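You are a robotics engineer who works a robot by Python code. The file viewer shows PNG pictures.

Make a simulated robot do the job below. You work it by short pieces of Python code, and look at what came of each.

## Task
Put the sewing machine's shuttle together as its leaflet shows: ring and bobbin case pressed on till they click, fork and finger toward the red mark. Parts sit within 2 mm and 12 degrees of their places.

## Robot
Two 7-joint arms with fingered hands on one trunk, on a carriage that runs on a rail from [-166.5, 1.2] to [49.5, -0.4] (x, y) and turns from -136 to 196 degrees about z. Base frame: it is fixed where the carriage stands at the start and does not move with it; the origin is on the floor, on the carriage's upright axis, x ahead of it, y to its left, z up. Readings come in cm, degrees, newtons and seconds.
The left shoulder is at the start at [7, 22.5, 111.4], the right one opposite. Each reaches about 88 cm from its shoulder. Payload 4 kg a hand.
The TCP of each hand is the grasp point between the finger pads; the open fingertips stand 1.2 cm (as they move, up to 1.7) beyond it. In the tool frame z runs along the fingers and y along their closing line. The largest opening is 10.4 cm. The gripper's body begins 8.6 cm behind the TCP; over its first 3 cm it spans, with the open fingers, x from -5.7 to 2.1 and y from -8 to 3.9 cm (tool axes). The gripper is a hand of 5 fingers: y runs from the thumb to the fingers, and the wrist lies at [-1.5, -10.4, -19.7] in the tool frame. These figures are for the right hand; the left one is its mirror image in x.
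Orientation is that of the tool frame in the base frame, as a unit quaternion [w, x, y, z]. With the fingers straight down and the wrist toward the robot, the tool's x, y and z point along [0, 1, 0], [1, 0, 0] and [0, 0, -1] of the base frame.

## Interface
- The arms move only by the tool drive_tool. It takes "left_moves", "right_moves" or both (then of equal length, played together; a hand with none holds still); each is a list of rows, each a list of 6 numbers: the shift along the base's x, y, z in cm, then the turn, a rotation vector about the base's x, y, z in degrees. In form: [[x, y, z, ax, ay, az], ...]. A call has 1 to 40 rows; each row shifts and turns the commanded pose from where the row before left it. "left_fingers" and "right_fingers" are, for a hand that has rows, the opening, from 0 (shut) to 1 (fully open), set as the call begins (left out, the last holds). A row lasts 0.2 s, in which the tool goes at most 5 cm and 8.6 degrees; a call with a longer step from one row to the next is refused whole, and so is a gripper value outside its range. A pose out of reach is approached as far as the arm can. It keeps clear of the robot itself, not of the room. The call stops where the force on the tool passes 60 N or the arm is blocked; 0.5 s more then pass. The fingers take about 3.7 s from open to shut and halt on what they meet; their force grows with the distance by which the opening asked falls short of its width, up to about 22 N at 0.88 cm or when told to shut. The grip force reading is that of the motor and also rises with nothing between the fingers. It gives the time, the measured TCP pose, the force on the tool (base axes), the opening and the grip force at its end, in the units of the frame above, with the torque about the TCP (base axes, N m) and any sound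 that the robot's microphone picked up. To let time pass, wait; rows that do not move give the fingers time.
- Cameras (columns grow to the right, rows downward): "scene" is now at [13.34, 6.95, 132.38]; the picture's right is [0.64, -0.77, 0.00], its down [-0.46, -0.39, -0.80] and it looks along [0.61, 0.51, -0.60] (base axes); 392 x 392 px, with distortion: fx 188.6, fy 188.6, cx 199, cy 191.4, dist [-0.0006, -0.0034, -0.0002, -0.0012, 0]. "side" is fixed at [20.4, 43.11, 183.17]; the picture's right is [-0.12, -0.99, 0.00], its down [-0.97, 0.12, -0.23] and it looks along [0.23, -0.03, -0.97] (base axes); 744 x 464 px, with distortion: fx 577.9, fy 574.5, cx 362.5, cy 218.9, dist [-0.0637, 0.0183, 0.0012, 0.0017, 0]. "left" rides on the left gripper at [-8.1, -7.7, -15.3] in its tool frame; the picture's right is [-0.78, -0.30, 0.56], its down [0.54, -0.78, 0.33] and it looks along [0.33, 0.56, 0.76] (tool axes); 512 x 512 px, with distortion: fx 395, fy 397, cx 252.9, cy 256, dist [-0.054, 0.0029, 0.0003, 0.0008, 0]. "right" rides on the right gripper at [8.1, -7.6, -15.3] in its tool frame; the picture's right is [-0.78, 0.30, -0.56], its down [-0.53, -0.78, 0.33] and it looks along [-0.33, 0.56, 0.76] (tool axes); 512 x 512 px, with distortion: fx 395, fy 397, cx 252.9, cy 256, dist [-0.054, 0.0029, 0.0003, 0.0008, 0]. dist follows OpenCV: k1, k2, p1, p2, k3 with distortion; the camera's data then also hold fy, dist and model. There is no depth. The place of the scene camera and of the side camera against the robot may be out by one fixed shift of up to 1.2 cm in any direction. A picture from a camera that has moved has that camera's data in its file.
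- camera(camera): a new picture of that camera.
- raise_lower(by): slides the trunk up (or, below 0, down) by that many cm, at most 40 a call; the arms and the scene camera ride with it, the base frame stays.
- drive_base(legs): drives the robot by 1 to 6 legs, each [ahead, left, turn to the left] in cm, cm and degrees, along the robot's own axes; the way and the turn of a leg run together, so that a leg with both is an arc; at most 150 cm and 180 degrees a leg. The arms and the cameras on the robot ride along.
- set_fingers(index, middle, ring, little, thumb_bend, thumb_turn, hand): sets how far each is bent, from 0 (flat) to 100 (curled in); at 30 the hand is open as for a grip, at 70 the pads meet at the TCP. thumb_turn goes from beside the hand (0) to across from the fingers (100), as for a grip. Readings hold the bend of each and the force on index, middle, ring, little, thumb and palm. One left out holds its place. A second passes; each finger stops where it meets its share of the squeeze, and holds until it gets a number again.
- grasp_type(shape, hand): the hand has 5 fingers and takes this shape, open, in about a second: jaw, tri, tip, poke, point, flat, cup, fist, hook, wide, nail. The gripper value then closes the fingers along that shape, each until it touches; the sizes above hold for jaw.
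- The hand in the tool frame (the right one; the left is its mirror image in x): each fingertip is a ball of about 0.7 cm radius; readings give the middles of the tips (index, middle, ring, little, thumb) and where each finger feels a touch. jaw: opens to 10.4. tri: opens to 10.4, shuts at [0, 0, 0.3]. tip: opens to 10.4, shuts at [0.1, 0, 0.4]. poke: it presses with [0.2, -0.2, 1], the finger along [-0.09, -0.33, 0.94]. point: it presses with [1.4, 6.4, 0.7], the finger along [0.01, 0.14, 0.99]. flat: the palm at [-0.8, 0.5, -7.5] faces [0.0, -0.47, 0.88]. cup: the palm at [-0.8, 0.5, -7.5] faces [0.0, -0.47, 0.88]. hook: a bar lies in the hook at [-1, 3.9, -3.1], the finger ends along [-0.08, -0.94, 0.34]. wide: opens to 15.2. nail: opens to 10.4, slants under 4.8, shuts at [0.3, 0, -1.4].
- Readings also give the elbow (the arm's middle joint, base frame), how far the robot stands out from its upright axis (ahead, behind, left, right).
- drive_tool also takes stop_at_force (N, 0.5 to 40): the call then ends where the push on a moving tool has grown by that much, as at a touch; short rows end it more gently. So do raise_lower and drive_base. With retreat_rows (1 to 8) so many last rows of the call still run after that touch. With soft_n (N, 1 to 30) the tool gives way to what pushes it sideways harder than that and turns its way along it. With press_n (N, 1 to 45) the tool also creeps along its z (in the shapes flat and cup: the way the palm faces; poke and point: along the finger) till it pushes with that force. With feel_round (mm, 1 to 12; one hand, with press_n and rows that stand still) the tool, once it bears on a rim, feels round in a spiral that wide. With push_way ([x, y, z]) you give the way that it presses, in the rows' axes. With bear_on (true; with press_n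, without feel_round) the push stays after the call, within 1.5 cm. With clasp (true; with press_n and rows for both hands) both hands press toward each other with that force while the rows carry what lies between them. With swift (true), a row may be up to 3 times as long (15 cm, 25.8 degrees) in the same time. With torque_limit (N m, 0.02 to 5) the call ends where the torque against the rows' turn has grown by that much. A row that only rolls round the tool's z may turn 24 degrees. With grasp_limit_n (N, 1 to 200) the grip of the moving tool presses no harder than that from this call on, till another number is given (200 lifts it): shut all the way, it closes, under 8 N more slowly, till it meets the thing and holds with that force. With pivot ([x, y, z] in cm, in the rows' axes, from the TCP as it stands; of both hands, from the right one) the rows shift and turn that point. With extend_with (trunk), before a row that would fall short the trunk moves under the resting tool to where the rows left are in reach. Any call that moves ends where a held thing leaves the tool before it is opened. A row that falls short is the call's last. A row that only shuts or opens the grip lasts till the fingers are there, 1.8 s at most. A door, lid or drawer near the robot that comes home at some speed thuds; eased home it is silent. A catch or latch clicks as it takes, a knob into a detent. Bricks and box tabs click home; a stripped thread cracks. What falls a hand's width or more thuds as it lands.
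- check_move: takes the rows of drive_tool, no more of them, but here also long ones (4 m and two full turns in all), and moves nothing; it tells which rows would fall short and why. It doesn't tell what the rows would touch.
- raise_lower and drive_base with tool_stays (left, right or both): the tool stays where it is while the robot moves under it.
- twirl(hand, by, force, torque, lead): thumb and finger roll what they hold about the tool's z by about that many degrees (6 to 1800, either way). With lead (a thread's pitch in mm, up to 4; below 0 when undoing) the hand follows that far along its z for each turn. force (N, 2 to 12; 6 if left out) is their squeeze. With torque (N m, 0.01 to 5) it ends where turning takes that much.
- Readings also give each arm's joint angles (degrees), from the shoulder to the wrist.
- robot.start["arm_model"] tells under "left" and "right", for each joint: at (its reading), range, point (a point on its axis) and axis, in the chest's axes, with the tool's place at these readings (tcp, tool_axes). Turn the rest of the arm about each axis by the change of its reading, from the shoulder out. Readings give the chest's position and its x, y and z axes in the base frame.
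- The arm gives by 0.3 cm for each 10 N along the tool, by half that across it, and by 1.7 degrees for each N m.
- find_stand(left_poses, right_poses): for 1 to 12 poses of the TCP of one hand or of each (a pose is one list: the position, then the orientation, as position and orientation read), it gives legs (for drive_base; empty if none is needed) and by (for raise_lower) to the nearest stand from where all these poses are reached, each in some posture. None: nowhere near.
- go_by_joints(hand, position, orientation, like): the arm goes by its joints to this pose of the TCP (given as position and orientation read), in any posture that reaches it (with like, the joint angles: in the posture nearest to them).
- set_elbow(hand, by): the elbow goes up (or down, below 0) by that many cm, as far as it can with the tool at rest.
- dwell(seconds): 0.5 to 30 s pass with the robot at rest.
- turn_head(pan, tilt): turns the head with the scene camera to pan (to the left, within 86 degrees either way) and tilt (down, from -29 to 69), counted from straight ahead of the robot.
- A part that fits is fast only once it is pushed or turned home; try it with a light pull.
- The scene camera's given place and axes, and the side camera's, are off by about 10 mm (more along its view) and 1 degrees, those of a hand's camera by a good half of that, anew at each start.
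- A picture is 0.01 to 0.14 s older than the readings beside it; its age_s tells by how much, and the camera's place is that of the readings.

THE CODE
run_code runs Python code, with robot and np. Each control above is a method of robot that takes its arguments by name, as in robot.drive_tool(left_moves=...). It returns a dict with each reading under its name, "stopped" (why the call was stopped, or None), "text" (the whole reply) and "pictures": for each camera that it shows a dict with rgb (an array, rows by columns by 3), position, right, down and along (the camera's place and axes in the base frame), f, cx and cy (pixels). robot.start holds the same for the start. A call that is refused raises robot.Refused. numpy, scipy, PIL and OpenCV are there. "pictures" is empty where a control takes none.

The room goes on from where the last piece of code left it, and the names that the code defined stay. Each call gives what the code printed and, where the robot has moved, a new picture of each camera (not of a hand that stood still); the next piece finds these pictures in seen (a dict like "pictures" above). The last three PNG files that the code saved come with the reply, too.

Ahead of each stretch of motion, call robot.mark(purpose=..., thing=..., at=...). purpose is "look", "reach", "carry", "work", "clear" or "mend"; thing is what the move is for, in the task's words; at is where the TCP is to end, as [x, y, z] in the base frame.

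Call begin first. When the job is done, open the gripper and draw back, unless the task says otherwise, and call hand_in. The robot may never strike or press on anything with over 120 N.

Request:
begin()

```text
The code runs in /workdir/runs/start0.
clock: 0.0
left_position: [34.7, 51.96, 106.06]
left_orientation: [0.0, 0.707, 0.708, 0.0]
left_ft_force: [0.0, 0.1, 0.1]
left_ft_torque: [0.0, -0.01, -0.01]
left_gripper_width: 10.37
left_gripper_force: 0.0
left_shape: jaw
left_bend: [30.0, 30.0, 30.0, 30.0, 30.0, 97.0]
left_finger forces: [0.0, 0.1, 0.0, 0.1, 0.0, 0.0]
left_fingertips: [[-0.63, 5.81, 0.3], [1.16, 5.91, 0.36], [2.83, 6.01, 0.07], [4.3, 5.75, -1.94], [-0.01, -5.88, 0.25]]
left_joint angles: [-26.7, 69.2, 73.4, 116.3, 85.4, -101.3, 6.4]
left_elbow: [3.18, 55.05, 101.93]
right_position: [51.85, 3.84, 110.17]
right_orientation: [0.0, 0.706, 0.708, 0.0]
right_ft_force: [-0.4, -0.1, 0.2]
right_ft_torque: [-0.01, -0.01, 0.03]
right_gripper_width: 10.36
right_gripper_force: 0.1
right_shape: jaw
right_bend: [30.0, 30.0, 30.0, 30.0, 30.0, 97.0]
right_finger forces: [0.1, 0.0, 0.0, 0.0, 0.1, 0.1]
right_fingertips: [[0.6, 5.88, 0.3], [-1.11, 5.96, 0.49], [-2.81, 5.82, -0.04], [-4.34, 5.69, -1.84], [-0.01, -5.9, 0.22]]
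right_joint angles: [98.6, 10.9, -67.3, 98.0, -116.7, 108.6, -103.0]
right_elbow: [40.05, -27.07, 117.15]
trunk travel left (down, up): [-60.9, 33.1]
robot x, y, heading: [0.16, 0.06, -0.1]
stands out: [71.6, 188.6, 60.9, 33.5]
chest position: [0.02, -0.07, 111.54]
chest axes: [[1.0, 0.0, 0.0], [0.0, 1.0, 0.0], [0.0, 0.0, 1.0]]
head pan, tilt: [39.8, 37.0]
at 0 s; pictures: scene, right, left, side
```

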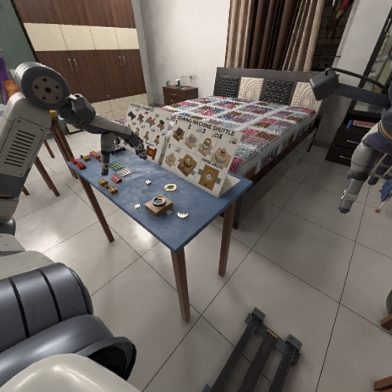

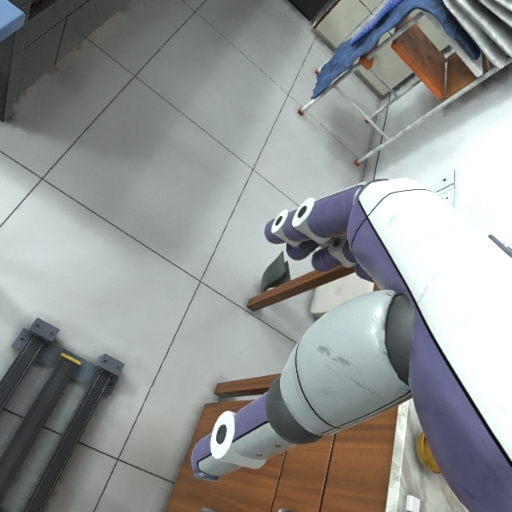

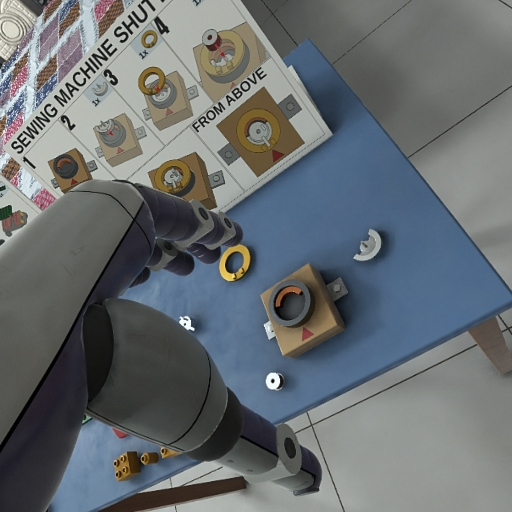

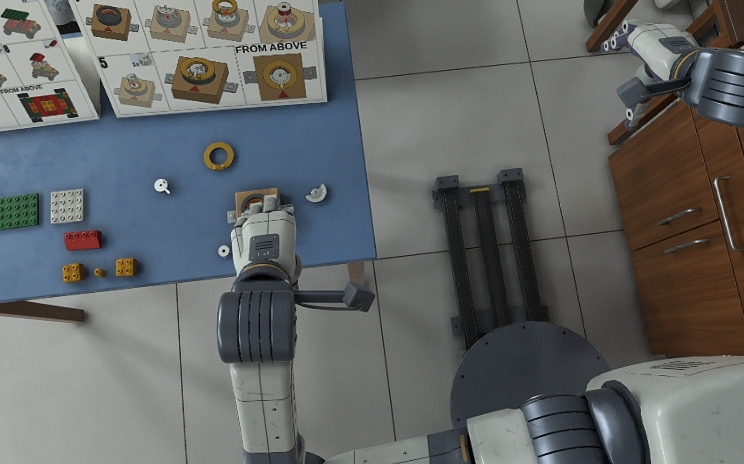

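```python
from PIL import Image
import cv2, json
print(robot.start.keys())
P=robot.start['pictures']
for k,v in P.items():
    print(k,{a:b for a,b in v.items() if a!='rgb'})
print(robot.start['arm_model'])
def crop(p,box,s,name):
    im=Image.fromarray(p['rgb']).crop(box)
    im=im.resize((int(im.width*s),int(im.height*s)),Image.LANCZOS); im.save(name)
crop(P['left'],(0,0,340,240),4,'a.png')
crop(P['side'],(70,0,350,130),5,'b.png')
crop(P['left'],(160,200,410,410),5,'c.png')
```

```text
dict_keys(['stopped', 'text', 'clock', 'left_position', 'left_orientation', 'left_ft_force', 'left_ft_torque', 'left_gripper_width', 'left_gripper_force', 'left_shape', 'left_bend', 'left_finger forces', 'left_fingertips', 'left_joint angles', 'left_elbow', 'right_position', 'right_orientation', 'right_ft_force', 'right_ft_torque', 'right_gripper_width', 'right_gripper_force', 'right_shape', 'right_bend', 'right_finger forces', 'right_fingertips', 'right_joint angles', 'right_elbow', 'trunk travel left (down, up)', 'robot x, y, heading', 'stands out', 'chest position', 'chest axes', 'head pan, tilt', 'pictures', 'arm_model'])
scene {'position': array([ 13.34,   6.95, 132.38]), 'right': array([ 0.6406, -0.7679,  0.    ]), 'down': array([-0.4623, -0.3857, -0.7984]), 'along': array([ 0.6131,  0.5115, -0.6021]), 'f': 188.6, 'cx': 199.0, 'cy': 191.4, 'fy': 188.6, 'dist': array([-0.0006, -0.0034, -0.0002, -0.0012,  0.    ]), 'model': 'radial', 'age_s': 0.036}
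right {'position': array([ 44.3 ,  12.13, 125.55]), 'right': array([ 0.2964, -0.7759,  0.557 ]), 'down': array([-0.7766, -0.5353, -0.3323]), 'along': array([ 0.5559, -0.3341, -0.7612]), 'f': 395.0, 'cx': 252.9, 'cy': 256.0, 'fy': 397.0, 'dist': array([-0.054 ,  0.0029,  0.0003,  0.0008,  0.    ]), 'model': 'radial', 'age_s': 0.039}
left {'position': array([ 27.06,  43.79, 121.33]), 'right': array([-0.2969, -0.7764, -0.556 ]), 'down': array([-0.7767,  0.535 , -0.3326]), 'along': array([ 0.5556,  0.333 , -0.7618]), 'f': 395.0, 'cx': 252.9, 'cy': 256.0, 'fy': 397.0, 'dist': array([-0.054 ,  0.0029,  0.0003,  0.0008,  0.    ]), 'model': 'radial', 'age_s': 0.025}
side {'position': array([ 20.4 ,  43.11, 183.17]), 'right': array([-0.1213, -0.9926,  0.    ]), 'down': array([-0.9662,  0.118 , -0.2293]), 'along': array([ 0.2276, -0.0278, -0.9734]), 'f': 577.9, 'cx': 362.5, 'cy': 218.9, 'fy': 574.5, 'dist': array([-0.0637,  0.0183,  0.0012,  0.0017,  0.    ]), 'model': 'radial', 'age_s': 0.031}
{'left': {'at': [-26.68, 69.17, 73.36, 116.35, 85.41, -101.27, 6.38], 'range': [[-66.0, 170.0], [-23.0, 147.0], [-147.0, 147.0], [2.0, 144.0], [-164.0, 164.0], [-115.0, 115.0], [-172.0, 172.0]], 'point': [[7.0, 15.5, 0.0], [7.0, 22.5, 0.0], [5.37, 32.03, -3.24], [2.88, 54.96, -9.46], [9.95, 55.81, -1.83], [24.32, 53.43, 14.33], [27.63, 53.43, 9.94]], 'axis': [[0.0, -1.0, 0.0], [0.8935, 0.0, -0.449], [0.1597, -0.9346, 0.3178], [0.7359, -0.1019, -0.6694], [-0.6605, 0.1095, -0.7428], [-0.0895, -0.9937, -0.0668], [-0.6019, 0.0005, 0.7985]], 'slides': [False, False, False, False, False, False, False], 'tcp': [34.77, 51.92, -5.39], 'tool_axes': [[0.0008, 1.0, -0.0001], [1.0, -0.0008, 0.0002], [0.0002, -0.0001, -1.0]]}, 'right': {'at': [98.6, 10.88, -67.29, 98.01, -116.71, 108.63, -102.98], 'range':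 [[-66.0, 170.0], [-23.0, 147.0], [-147.0, 147.0], [2.0, 144.0], [-164.0, 164.0], [-115.0, 115.0], [-172.0, 172.0]], 'point': [[7.0, -15.5, 0.0], [7.0, -22.5, 0.0], [16.9, -24.43, 1.5], [40.24, -27.11, 5.81], [41.97, -17.78, 10.14], [41.49, 2.32, 18.48], [44.8, 2.32, 14.09]], 'axis': [[0.0, -1.0, 0.0], [0.1496, 0.0, -0.9887], [0.971, -0.1888, 0.1469], [-0.2101, -0.3792, 0.9012], [-0.022, 0.9233, 0.3834], [-0.7787, 0.2246, -0.5858], [0.6012, 0.0002, -0.7991]], 'slides': [False, False, False, False, False, False, False], 'tcp': [51.92, 3.82, -1.25], 'tool_axes': [[-0.0001, 1.0, 0.0002], [1.0, 0.0001, -0.0008], [-0.0008, 0.0002, -1.0]]}}
at 0 s; pictures: a.png, b.png, c.png
```

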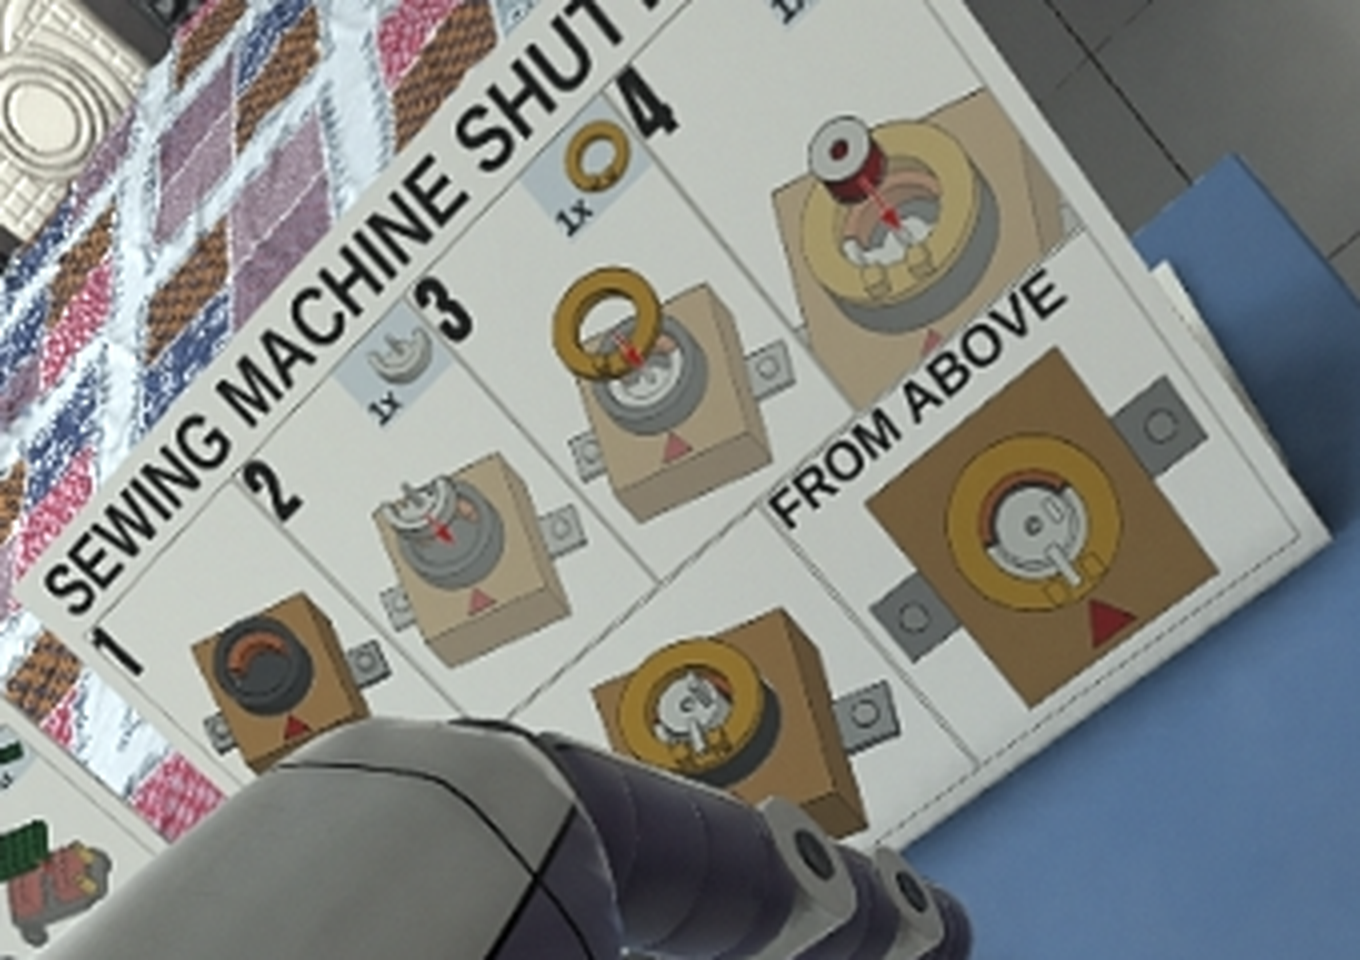

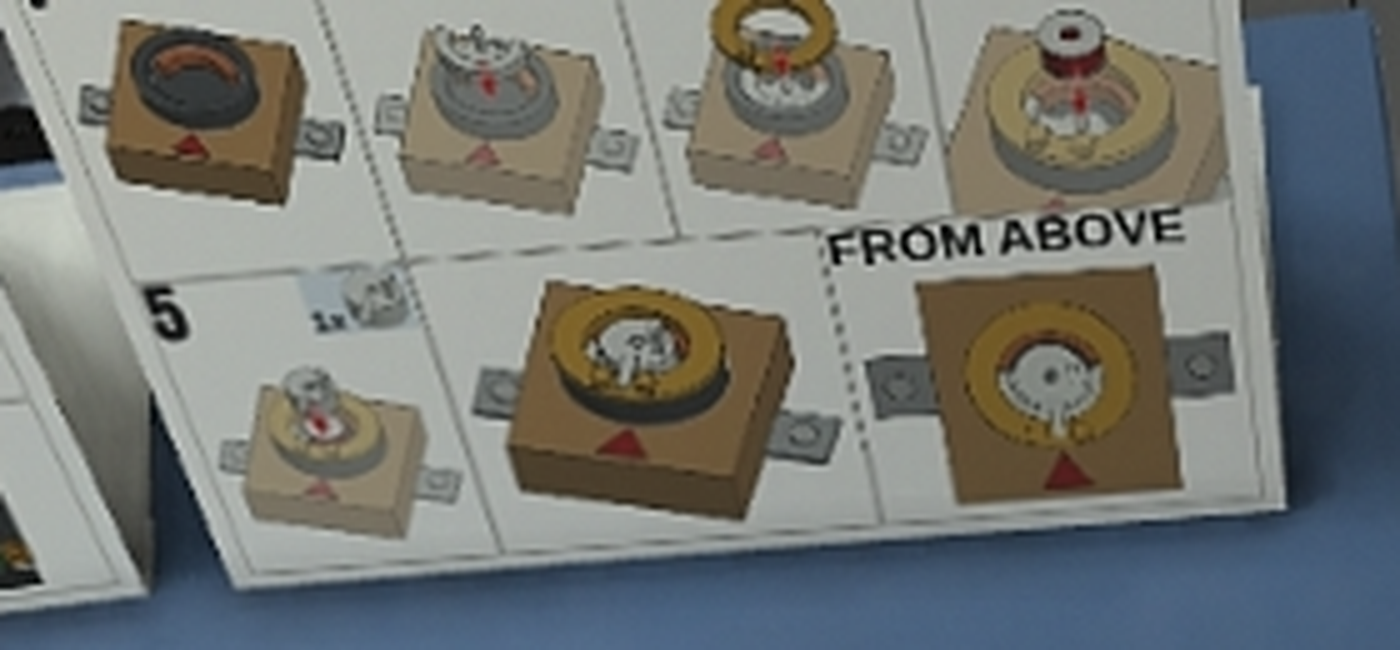

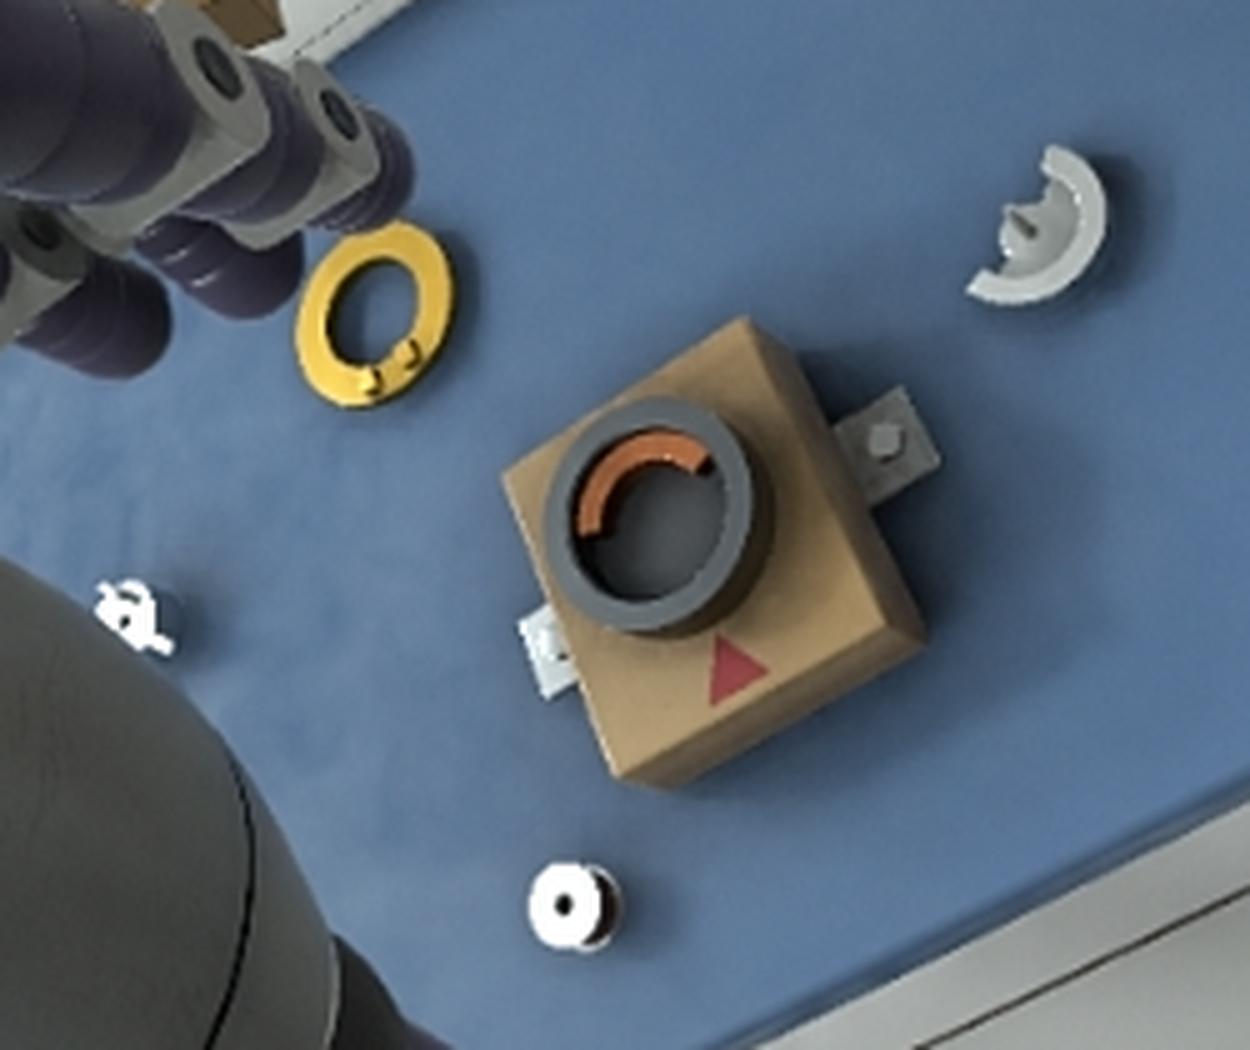

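```python
from scipy.spatial.transform import Rotation as Rot
from scipy.optimize import least_squares
def Kof(p): return np.array([[p['f'],0,p['cx']],[0,p['fy'],p['cy']],[0,0,1.]])
def Rof(p):
    R=np.array([p['right'],p['down'],p['along']],float)
    u,s,vt=np.linalg.svd(R); return u@vt
def proj(p,X):
    X=np.atleast_2d(np.array(X,float))
    Xc=(X-p['position'])@Rof(p).T
    uv,_=cv2.projectPoints(Xc,np.zeros(3),np.zeros(3),Kof(p),np.array(p['dist'],float))
    return uv.reshape(-1,2)
def ray(p,uv):
    uv=np.atleast_2d(np.array(uv,float))
    n=cv2.undistortPoints(uv.reshape(-1,1,2),Kof(p),np.array(p['dist'],float)).reshape(-1,2)
    d=np.c_[n,np.ones(len(n))]@Rof(p)
    return d/np.linalg.norm(d,axis=1,keepdims=True)
def onz(p,uv,z):
    d=ray(p,uv); o=np.array(p['position'],float)
    return o+d*((z-o[2])/d[:,2])[:,None]
def tri(obs):
    A=np.zeros((3,3));b=np.zeros(3)
    for p,uv in obs:
        d=ray(p,uv)[0];M=np.eye(3)-np.outer(d,d);A+=M;b+=M@p['position']
    X=np.linalg.solve(A,b)
    return X,[np.round(proj(p,X)[0]-uv,1) for p,uv in obs]
def crop(p,box,s,name,grid=10,pts=None):
    rgb=p['rgb'] if isinstance(p,dict) else p
    x0,y0,x1,y1=box
    im=np.array(Image.fromarray(rgb).crop(box).resize((int((x1-x0)*s),int((y1-y0)*s)),Image.BICUBIC))
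    if grid:
        for x in range((x0//grid+1)*grid,x1,grid):
            X=int((x-x0+.5)*s); cv2.line(im,(X,0),(X,8),(255,255,0),1); cv2.putText(im,str(x),(X-12,22),0,0.4,(255,255,0),1)
        for y in range((y0//grid+1)*grid,y1,grid):
            Y=int((y-y0+.5)*s); cv2.line(im,(0,Y),(8,Y),(255,255,0),1); cv2.putText(im,str(y),(10,Y+4),0,0.4,(255,255,0),1)
    if pts is not None:
        for q in pts:
            cv2.circle(im,(int((q[0]-x0+.5)*s),int((q[1]-y0+.5)*s)),1,(255,0,255),-1)
    if name: Image.fromarray(im).save(name)
    return im
crop(P['side'],(140,125,390,280),6,'a.png')
crop(P['scene'],(120,160,260,260),9,'b.png')
crop(P['left'],(250,210,400,370),8,'c.png')
```

```text
at 0 s; pictures: a.png, b.png, c.png
```

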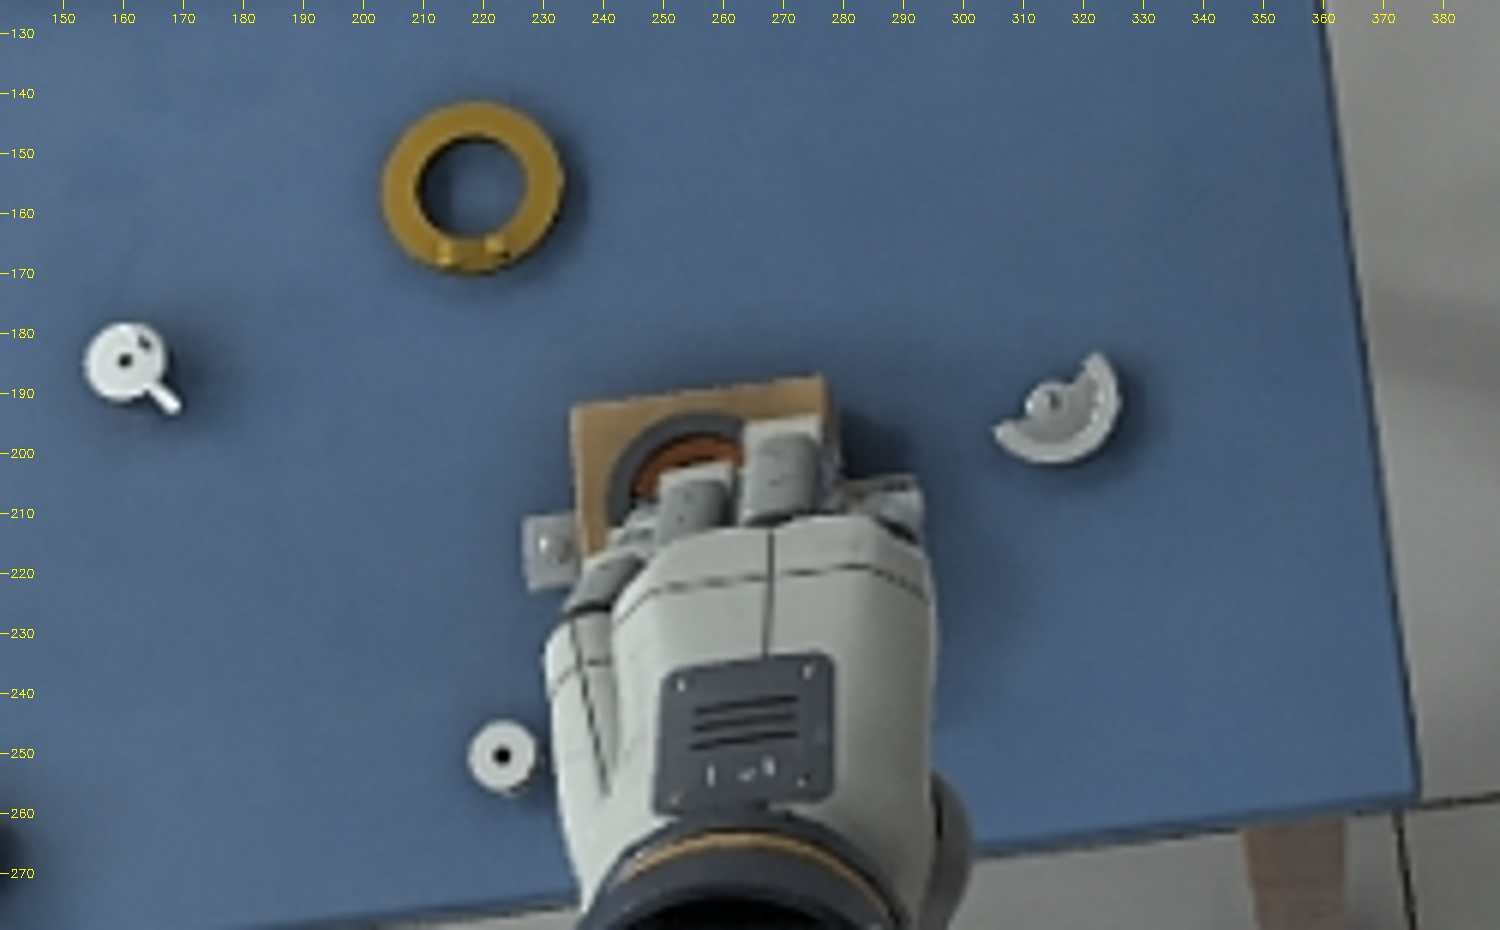

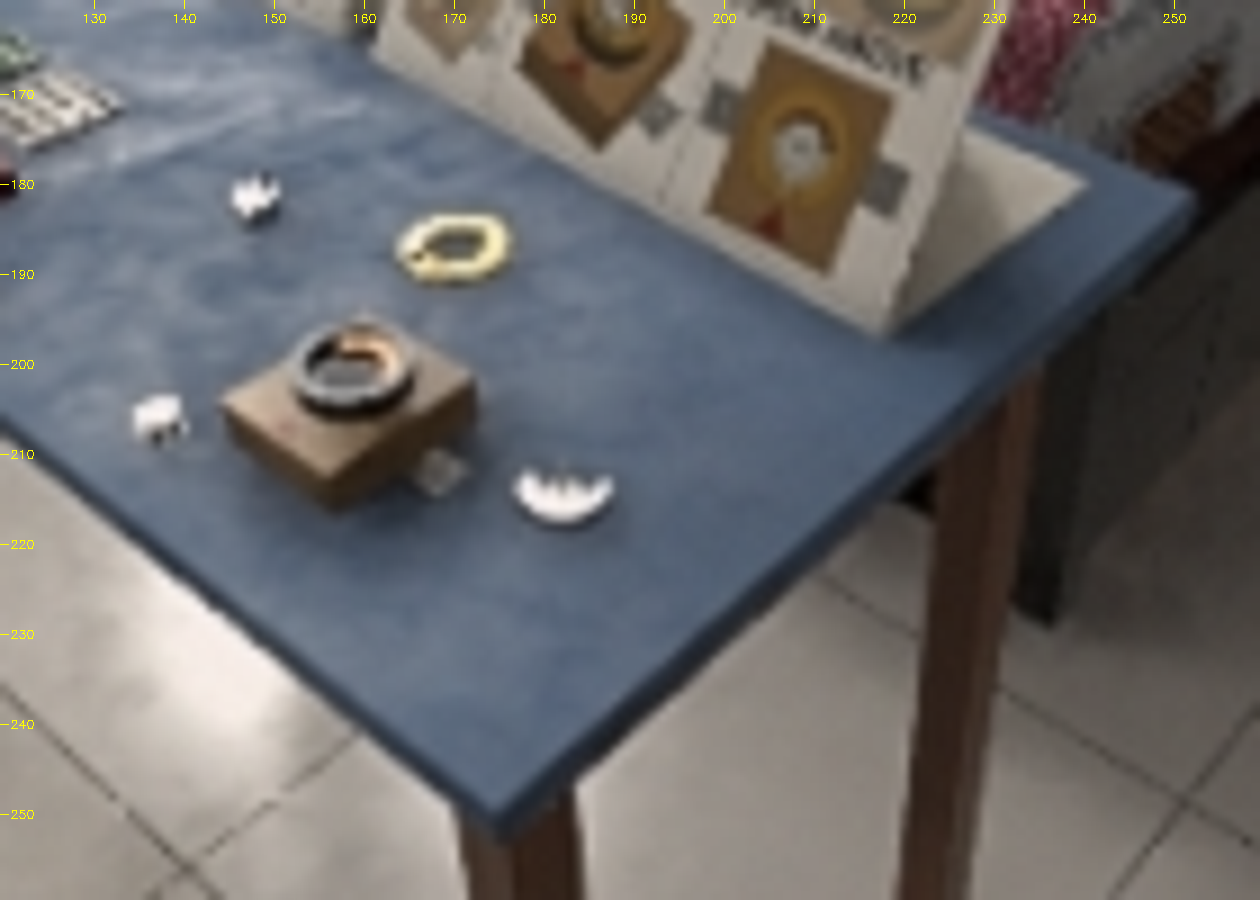

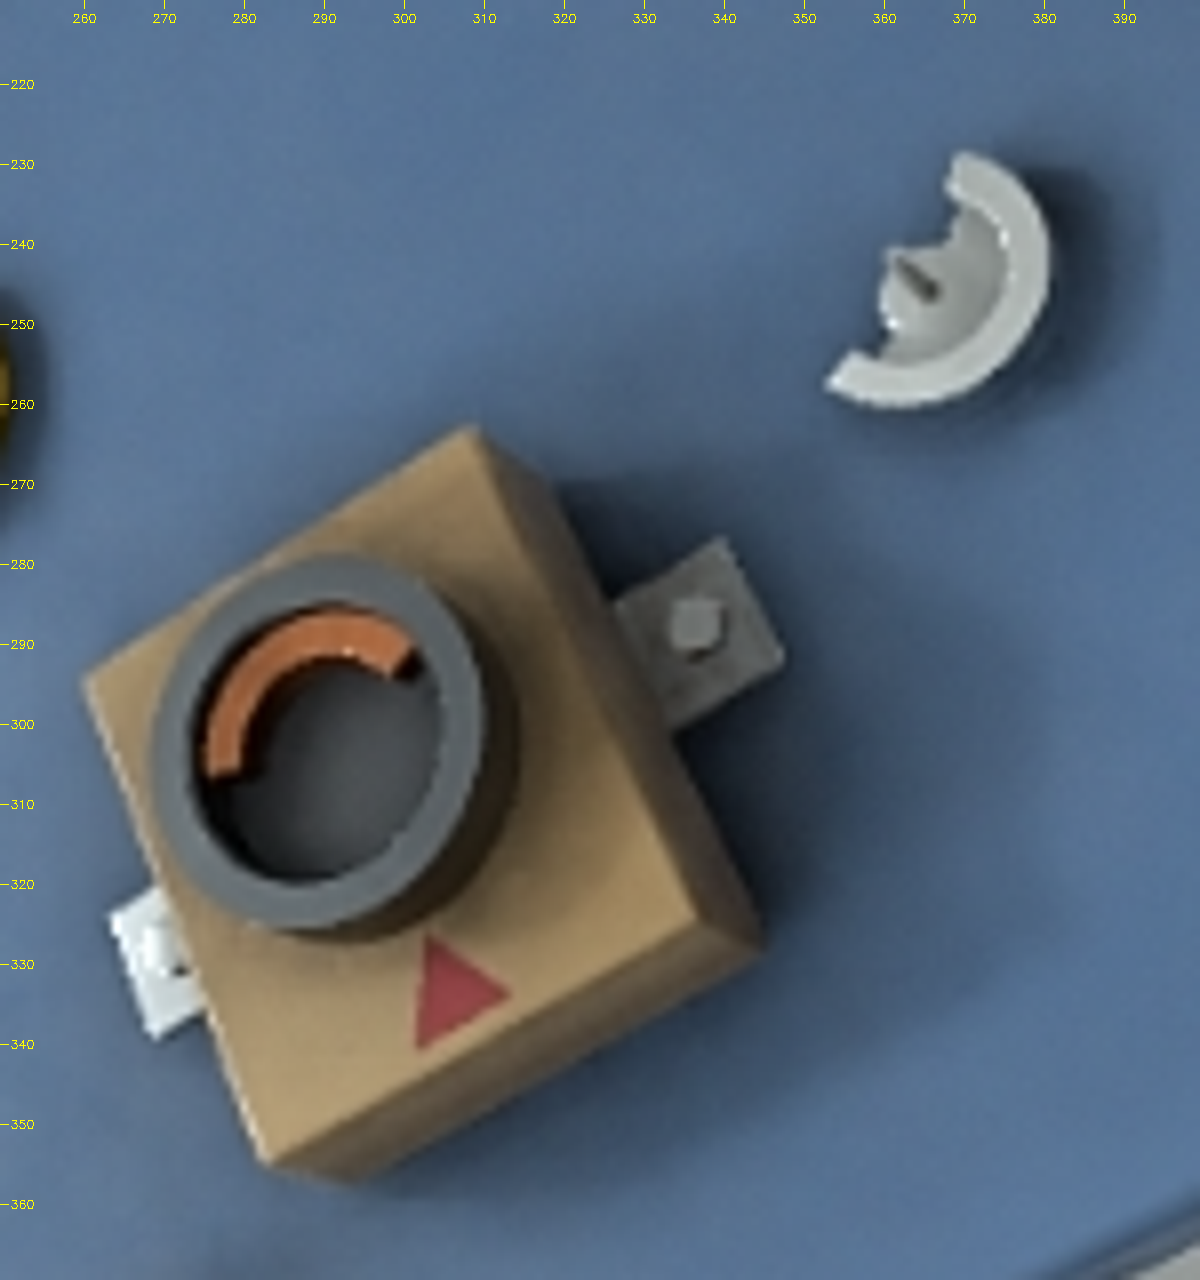

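```python
np.set_printoptions(precision=2,suppress=True,linewidth=160)
L,S,C=P['left'],P['side'],P['scene']
pts={
'blk_far_right':[(L,(308.2,262.5)),(S,(276.5,187.0)),(C,(172.3,201.8))],
'blk_far_left':[(L,(259.7,294.7)),(S,(234.6,192.3))],
'blk_near_right':[(L,(336.5,324.2)),(C,(155.5,212.5))],
'blk_near_left':[(L,(282.5,355.2)),(C,(143.7,204.3))],
'bobbin':[(L,(272.3,380.5)),(S,(223.2,250.3)),(C,(137,205.3))],
'case':[(L,(184.5,323.8)),(S,(160.3,184.5)),(C,(148,181))],
'ring':[(L,(234.2,262)),(S,(218.2,155.6)),(C,(170,186.7))],
'tabR_far':[(L,(339.7,276.5)),(S,(292.2,203.5))],
'tabL_far':[(L,(263,324)),(S,(226.5,210.7))],
'tabL_near':[(L,(268.7,339.3)),(S,(227.5,222.8))],
'hook_endA':[(L,(352.5,257.5)),(S,(305,196.3))],
'hook_endB':[(L,(369.5,228.3)),(S,(322.3,183.2))],
'pin':[(L,(361,241)),(S,(314,190.5))],
}
for k,o in pts.items():
    print(k,*tri(o))
    if len(o)==3: print('    LS',*tri(o[:2]))
crop(P['left'],(165,230,265,345),10,'a.png')
crop(P['left'],(200,80,320,190),10,'b.png')
crop(P['left'],(180,10,290,110),10,'c.png')
```

```text
blk_far_right [52.52 55.21 80.09] [array([-3.3, -6.1]), array([0.6, 0. ]), array([-1.4,  1.4])]
    LS [53.37 55.82 77.14] [array([ 0.7, -1.2]), array([-0.8,  0.5])]
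blk_far_left [53.06 63.83 77.63] [array([ 0.6, -1.8]), array([-0.9,  1. ])]
blk_near_right [43.18 54.78 81.18] [array([-1.5, -6.7]), array([-1.7,  1. ])]
blk_near_left [42.99 61.92 81.61] [array([-1. , -6.8]), array([-1.7,  0.9])]
bobbin [41.92 65.87 79.3 ] [array([-4.5, -6.3]), array([ 1.7, -0.4]), array([-1.9,  1.4])]
    LS [42.19 66.92 76.51] [array([-0.1, -2.4]), array([-0.5,  1.5])]
case [56.23 77.12 79.02] [array([-4.4, -6.4]), array([ 1.4, -0.8]), array([-1.9,  1.8])]
    LS [56.72 78.37 76.53] [array([ 0.3, -1.8]), array([-0.7,  1.3])]
ring [60.95 66.09 78.09] [array([-3.6, -6. ]), array([ 0.7, -0.4]), array([-1.6,  1.7])]
    LS [61.71 66.97 75.56] [array([ 0.6, -1.4]), array([-0.9,  0.8])]
tabR_far [50.32 53.36 74.95] [array([ 0.9, -1.4]), array([-0.9,  0.6])]
tabL_far [50.31 66.13 75.06] [array([ 0.4, -1.8]), array([-0.7,  1.1])]
tabL_near [47.83 66.06 75.17] [array([ 0.3, -1.8]), array([-0.6,  1.1])]
hook_endA [51.37 50.68 75.43] [array([ 0.8, -1. ]), array([-0.8,  0.4])]
hook_endB [53.71 47.03 75.24] [array([ 0.6, -0.5]), array([-0.5,  0.1])]
pin [52.01 48.67 76.68] [array([ 0.3, -0.3]), array([-0.3,  0.1])]
at 0 s; pictures: a.png, b.png, c.png
```

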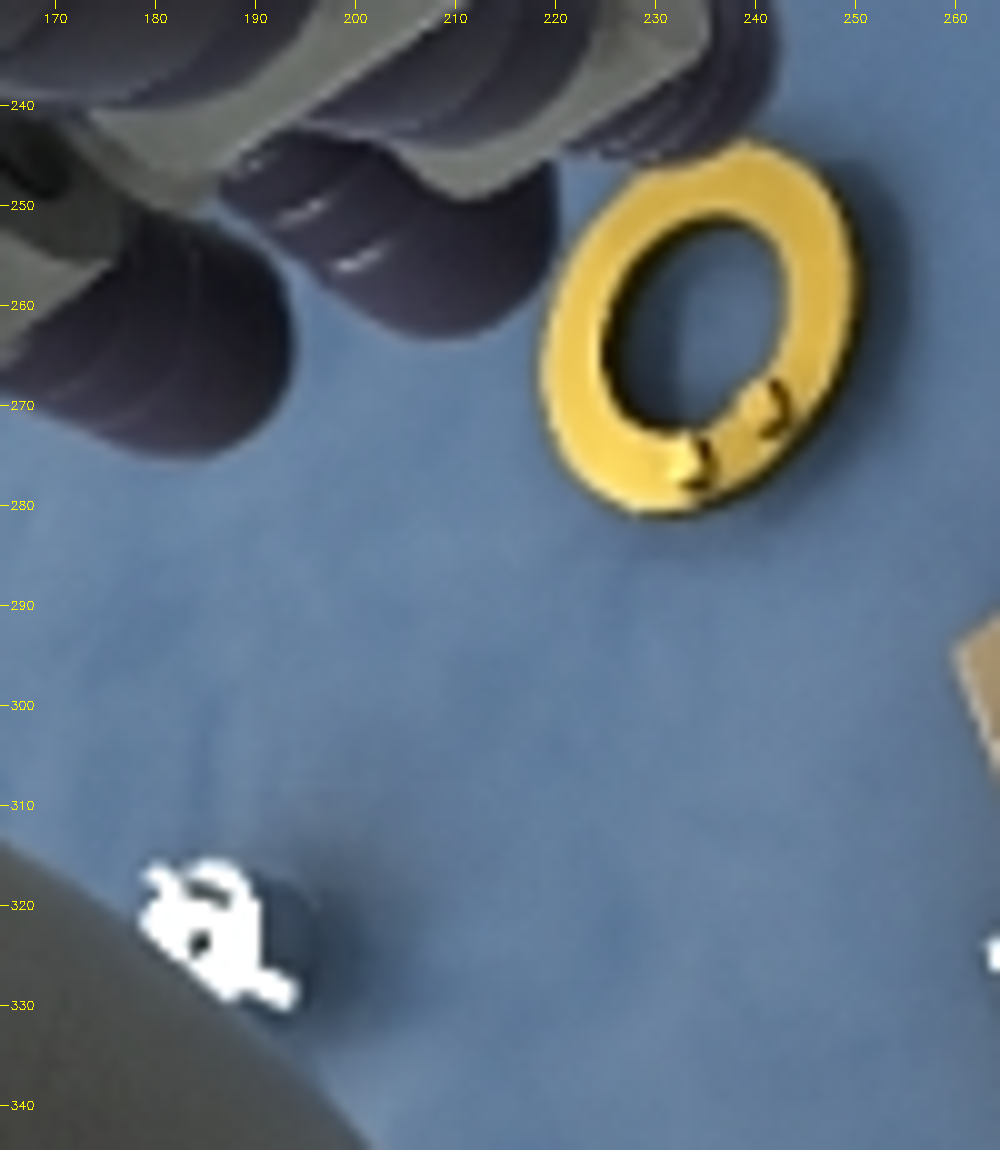

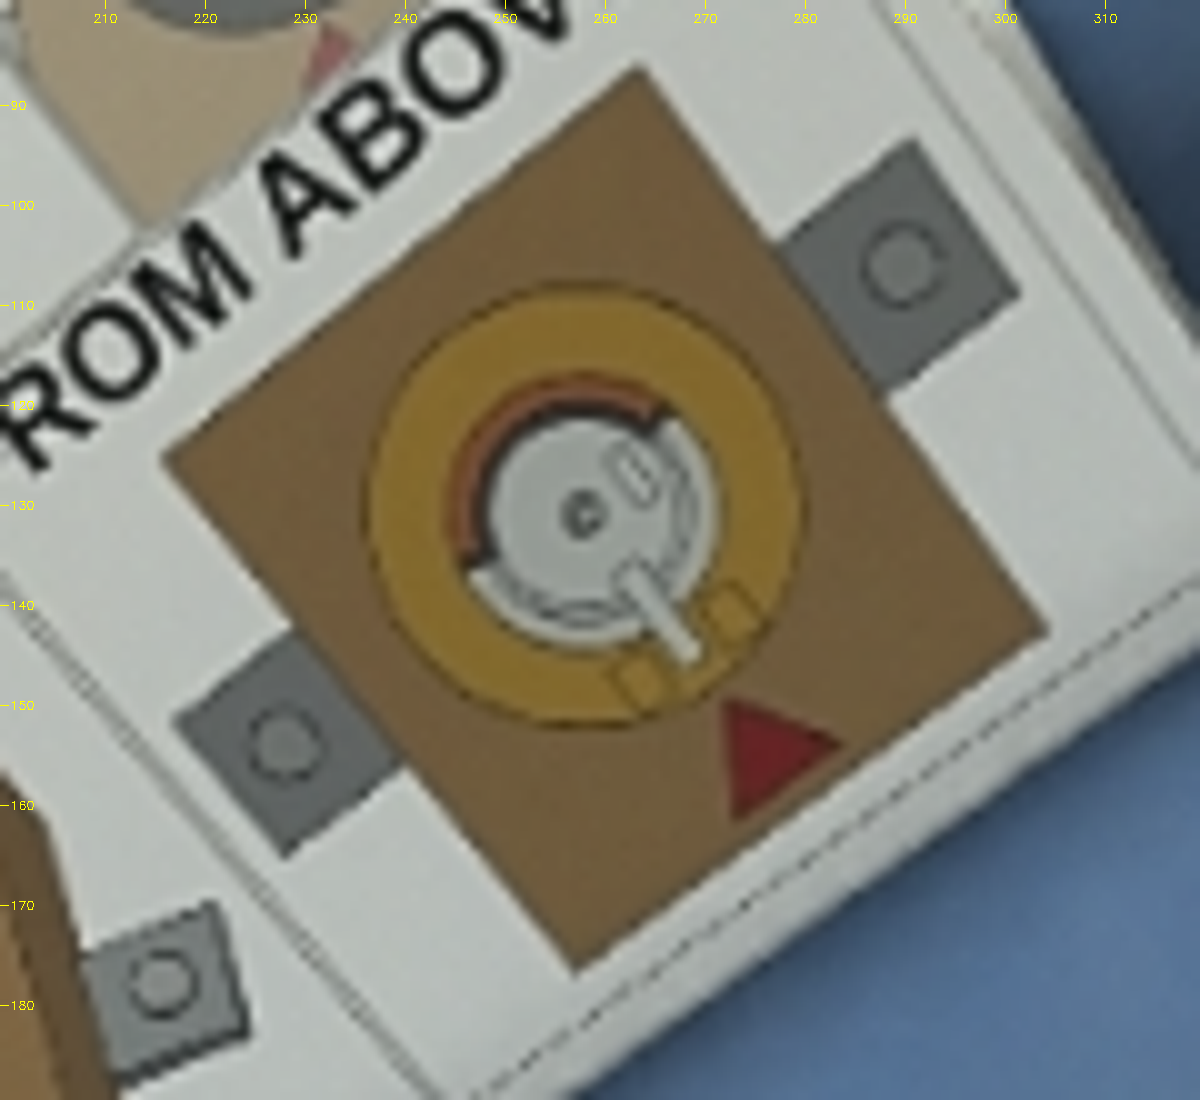

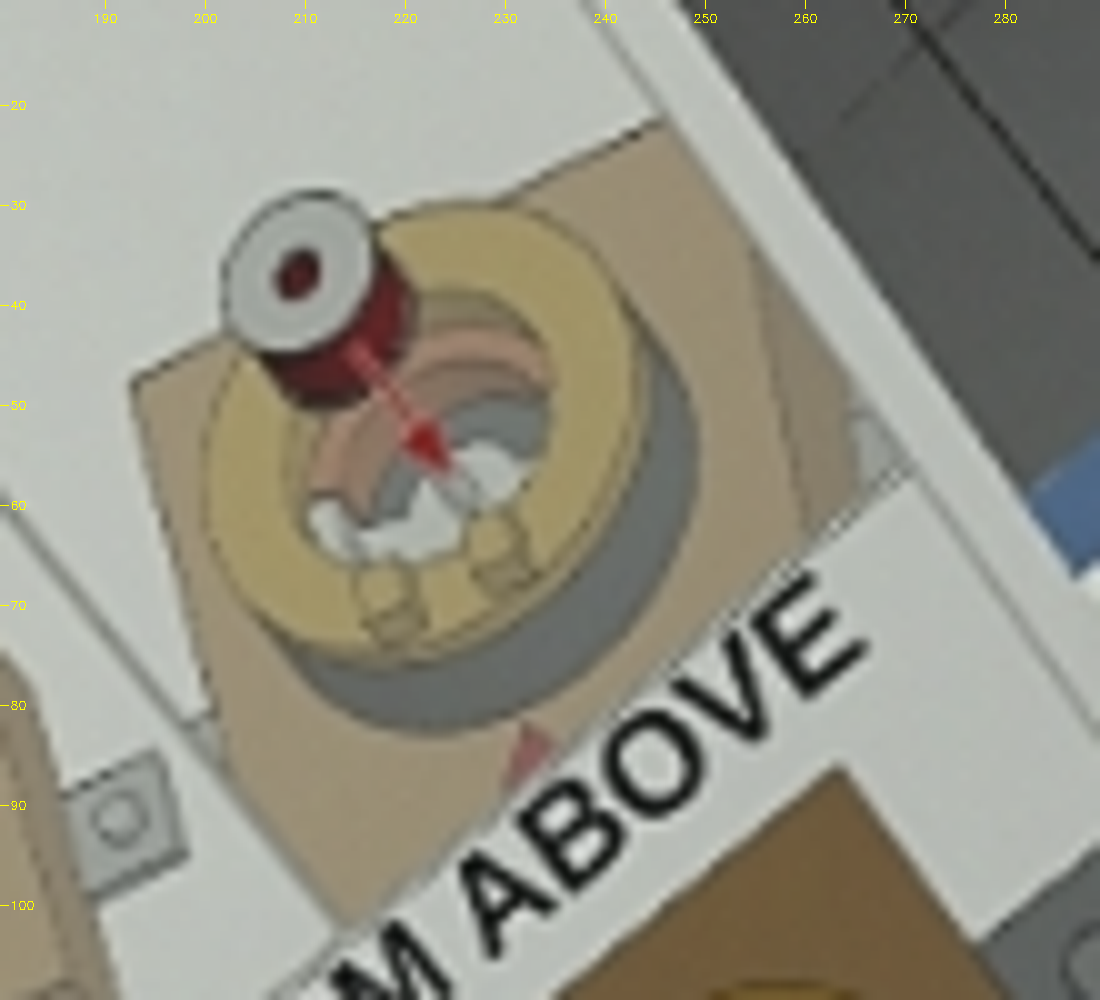

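```python
R0=np.array([[0,1,0],[1,0,0],[0,0,-1.]]).T
def Ryaw(a): return Rot.from_euler('z',a,degrees=True).as_matrix()@R0
def q_of(R):
    x,y,z,w=Rot.from_matrix(R).as_quat(); return [w,x,y,z]
def R_of(q): return Rot.from_quat([q[1],q[2],q[3],q[0]]).as_matrix()
poses=[[52,48.7,77.5]+q_of(Ryaw(31)),[48,59.5,81]+q_of(Ryaw(0)),[61.7,67,76.5]+q_of(Ryaw(-7)),[42,67,77]+q_of(Ryaw(0)),[56.7,78.4,77]+q_of(Ryaw(38)),[56.7,78.4,87]+q_of(Ryaw(38))]
poses=[[float(x) for x in p] for p in poses]
print(robot.find_stand(left_poses=poses)['text'])
p0=np.array(robot.start['left_position'])
for p,y in zip(poses,[31,0,-7,0,38,38]):
    print(p[:3],robot.check_move(left_moves=[list(map(float,np.array(p[:3])-p0))+[0,0,y]])['text'])
print(onz(S,[(327,101),(117,117),(376,257),(0,302)],75))
```

```text
legs: [[30.73, -0.23, 0.0]]
by: 0.0
[52.0, 48.7, 77.5] every row is in reach
left fingertips at the last pose, as now bent (base frame): [[57.4, 51.1, 77.2], [56.6, 52.6, 77.1], [55.8, 54.2, 77.5], [54.7, 55.3, 79.4], [47.0, 45.6, 77.3]]
[48.0, 59.5, 81.0] every row is in reach
left fingertips at the last pose, as now bent (base frame): [[53.9, 58.9, 80.7], [54.0, 60.6, 80.6], [54.1, 62.3, 81.0], [53.8, 63.8, 82.9], [42.2, 59.5, 80.8]]
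[61.7, 67.0, 76.5] left hand would fall short: row 1 (row 1: the arm is stretched; short by 0.6 cm and 0.0 degrees; the last pose is in reach with the trunk moved by -5.0 cm; with extend_with the robot looks for a place from which the rows are in reach)
left fingertips at the last pose, as now bent (base frame): [[67.5, 65.7, 76.2], [67.8, 67.3, 76.1], [68.1, 69.0, 76.5], [68.0, 70.5, 78.4], [55.9, 67.7, 76.3]]
[42.0, 67.0, 77.0] every row is in reach
left fingertips at the last pose, as now bent (base frame): [[47.9, 66.4, 76.7], [48.0, 68.1, 76.6], [48.1, 69.8, 77.0], [47.8, 71.3, 78.9], [36.2, 67.0, 76.8]]
[56.7, 78.4, 77.0] left hand would fall short: row 1 (row 1: the arm is stretched; short by 0.5 cm and 0.0 degrees; the last pose is in reach with the trunk moved by -5.0 cm; with extend_with the robot looks for a place from which the rows are in reach)
left fingertips at the last pose, as now bent (base frame): [[61.7, 81.5, 76.7], [60.7, 82.9, 76.6], [59.8, 84.3, 77.0], [58.6, 85.3, 78.9], [52.1, 74.7, 76.8]]
[56.7, 78.4, 87.0] left hand would fall short: row 1 (row 1: joint 1 at its end (1 is at the shoulder); short by 1.8 cm and 2.0 degrees; another posture of the arm reaches the last pose; with extend_with the robot looks for a place from which the rows are in reach)
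left fingertips at the last pose, as now bent (base frame): [[61.7, 81.5, 86.7], [60.7, 82.9, 86.6], [59.8, 84.3, 87.0], [58.6, 85.3, 88.9], [52.1, 74.7, 86.8]]
[[ 71.11  44.18  75.  ]
 [ 73.11  87.14  75.  ]
 [ 37.98  38.39  75.  ]
 [ 37.88 110.75  75.  ]]
at 0 s; pictures: scene, side
```

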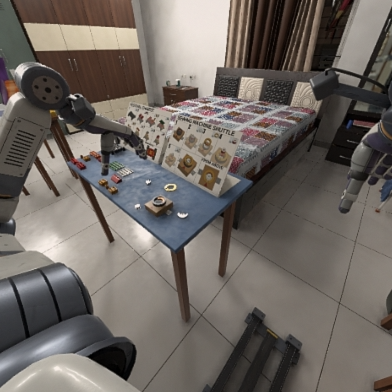

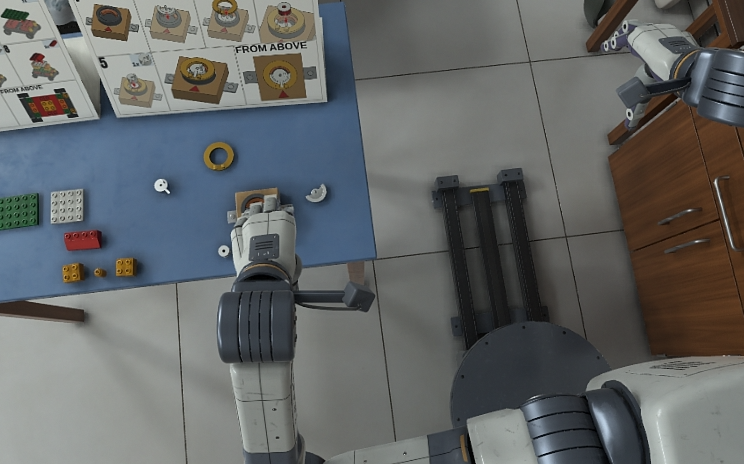

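```python
AM=robot.start['arm_model']['left']
def fk(q):
    R=np.eye(3);t=np.zeros(3);pts=[]
    for i in range(7):
        a=np.array(AM['axis'][i]);p=np.array(AM['point'][i])
        pts.append(R@p+t)
        Ri=Rot.from_rotvec(a/np.linalg.norm(a)*np.radians(q[i]-AM['at'][i])).as_matrix()
        t=R@(p-Ri@p)+t; R=R@Ri
    return R@np.array(AM['tcp'])+t, R@np.array(AM['tool_axes']).T, pts
rng=np.array(AM['range'])
def ik(p,R,base,q0=None):
    bx,bh,bz=base
    Rb=Rot.from_euler('z',bh,degrees=True).as_matrix()
    pc=Rb.T@(np.array(p)-[bx,0,bz]);Rc=Rb.T@R
    q0=np.array(AM['at'] if q0 is None else q0)
    def f(q):
        a,b,_=fk(q)
        return np.r_[a-pc,30*Rot.from_matrix(b@Rc.T).as_rotvec(),0.0005*(q-q0)]
    r=least_squares(f,q0,bounds=(rng[:,0],rng[:,1]))
    return r.x,np.linalg.norm(r.fun[:6]),Rb@fk(r.x)[2][3]+[bx,0,bz]
for base in [(0,0,111.5),(16,0,111.5),(25,0,111.5)]:
    print(base)
    for p in poses:
        q,e,el=ik(p[:3],R_of(p[3:]),base)
        print('  ',p[:3],q.round(0),round(e,2),el.round(0))
```

```text
(0, 0, 111.5)
   [52.0, 48.7, 77.5] [  7.  39.   9. 104.  21. -82.  30.] 0.0 [12. 44. 86.]
   [48.0, 59.5, 81.0] [ -4.  57.  23.  88.  65. -69. -15.] 0.0 [ 8. 52. 94.]
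   [61.7, 67.0, 76.5] [ 66.  45.   1.   7.  49. -60. -65.] 0.48 [ 30.  47. 104.]
   [42.0, 67.0, 77.0] [-12.  56.  34.  77.  72. -66. -33.] 0.0 [ 5. 51. 93.]
   [56.7, 78.4, 77.0] [ 65.  50.  -2.   7.  31. -44. -17.] 0.36 [ 28.  48. 104.]
   [56.7, 78.4, 87.0] [-66. 124.   1.  38. 164. -30. -10.] 1.23 [ 25.  51. 117.]
(16, 0, 111.5)
   [52.0, 48.7, 77.5] [-28.  37.  33. 128.  29. -78.  31.] 0.0 [12. 44. 87.]
   [48.0, 59.5, 81.0] [-34.  43.  57. 107.  71. -75. -24.] 0.0 [10. 47. 91.]
   [61.7, 67.0, 76.5] [  3.  55.  26.  67.  70. -71. -43.] 0.0 [26. 51. 93.]
   [42.0, 67.0, 77.0] [-34.  40.  63.  91.  75. -76. -44.] 0.0 [10. 46. 90.]
   [56.7, 78.4, 77.0] [ -6.  60.  30.  64.  53. -58.   1.] 0.0 [23. 52. 95.]
   [56.7, 78.4, 87.0] [-28.  75.  40.  70.  68. -59.  10.] 0.0 [ 21.  56. 104.]
(25, 0, 111.5)
   [52.0, 48.7, 77.5] [-39.  21.  48. 136.  35. -76.  17.] 0.0 [13. 36. 87.]
   [48.0, 59.5, 81.0] [-39.  31.  70. 112.  74. -83. -34.] 0.0 [15. 42. 89.]
   [61.7, 67.0, 76.5] [-21.  52.  44.  79.  77. -71. -44.] 0.0 [26. 50. 93.]
   [42.0, 67.0, 77.0] [-39.  32.  75.  93.  77. -84. -53.] 0.0 [15. 42. 89.]
   [56.7, 78.4, 77.0] [-27.  54.  50.  74.  57. -60.  -4.] 0.0 [25. 51. 94.]
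   [56.7, 78.4, 87.0] [-32.  60.  62.  80.  59. -71.  -0.] 0.0 [24. 53. 98.]
at 0 s; pictures: none, as the robot has not moved
```

```python
LOG=[]
def show(r,keys=('left_position','left_orientation','left_ft_force','left_ft_torque','left_gripper_width','left_gripper_force','left_finger forces','left_fingertips')):
    global last
    last=r
    print('\n'.join(l for l in r['text'].split('\n') if not l.startswith(('right_','trunk travel','stands out','chest axes','head pan'))))
VIEWS=[dict(name='start',pic=P['left'],pos=np.array(robot.start['left_position']),R=R_of(robot.start['left_orientation']),tips=np.array(robot.start['left_fingertips']),side=P['side'],scene=P['scene'])]
def snap(name):
    r=robot.camera(camera='left')
    s=robot.camera(camera='side'); c=robot.camera(camera='scene')
    src=r if 'left_position' in r else last
    VIEWS.append(dict(name=name,pic=r['pictures']['left'],pos=np.array(src['left_position']),R=R_of(src['left_orientation']),tips=np.array(src['left_fingertips']),side=s['pictures']['side'],scene=c['pictures']['scene']))
    return VIEWS[-1]
robot.mark(purpose='reach',thing='shuttle hook',at=[52,48.7,84])
r=robot.drive_base(legs=[[15,0,0]]); show(r)
r=robot.grasp_type(shape='tip',hand='left'); show(r)
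v=snap('v1')
print(robot.camera(camera='left').keys())
```

```text
clock: 2.0
left_position: [49.55, 51.85, 106.04]
left_orientation: [0.0, 0.707, 0.708, 0.0]
left_ft_force: [0.4, 0.2, -0.1]
left_ft_torque: [0.02, 0.0, 0.0]
left_gripper_width: 10.37
left_gripper_force: 0.1
left_shape: jaw
left_bend: [30.0, 30.0, 30.0, 30.0, 30.0, 97.0]
left_finger forces: [0.1, 0.0, 0.1, 0.1, 0.1, 0.1]
left_fingertips: [[-0.63, 5.81, 0.3], [1.16, 5.91, 0.36], [2.83, 6.01, 0.07], [4.3, 5.75, -1.94], [-0.01, -5.88, 0.25]]
left_joint angles: [-26.7, 69.2, 73.4, 116.3, 85.4, -101.3, 6.4]
left_elbow: [17.84, 54.74, 101.85]
robot x, y, heading: [14.84, -0.24, -0.2]
chest position: [14.78, -0.2, 111.41]
clock: 2.9
left_position: [49.71, 51.82, 105.95]
left_orientation: [0.0, 0.707, 0.708, 0.0]
left_ft_force: [0.3, -0.6, -0.3]
left_ft_torque: [-0.01, 0.03, 0.01]
left_gripper_width: 9.83
left_gripper_force: 0.2
left_shape: tip
left_bend: [31.0, 90.0, 92.0, 92.0, 30.0, 97.0]
left_finger forces: [0.0, 0.0, 0.1, 0.1, 0.0, 0.0]
left_fingertips: [[-0.03, 5.84, 0.21], [0.89, -0.45, -4.33], [2.47, -0.84, -4.95], [3.76, -0.95, -5.58], [-0.01, -5.88, 0.25]]
left_joint angles: [-26.7, 69.2, 73.4, 116.4, 85.4, -101.3, 6.4]
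left_elbow: [17.84, 54.74, 101.85]
robot x, y, heading: [14.85, -0.24, -0.2]
chest position: [14.96, -0.07, 111.45]
dict_keys(['stopped', 'text', 'taken', 'pictures'])
at 3 s; pictures: scene, right, left, side
```

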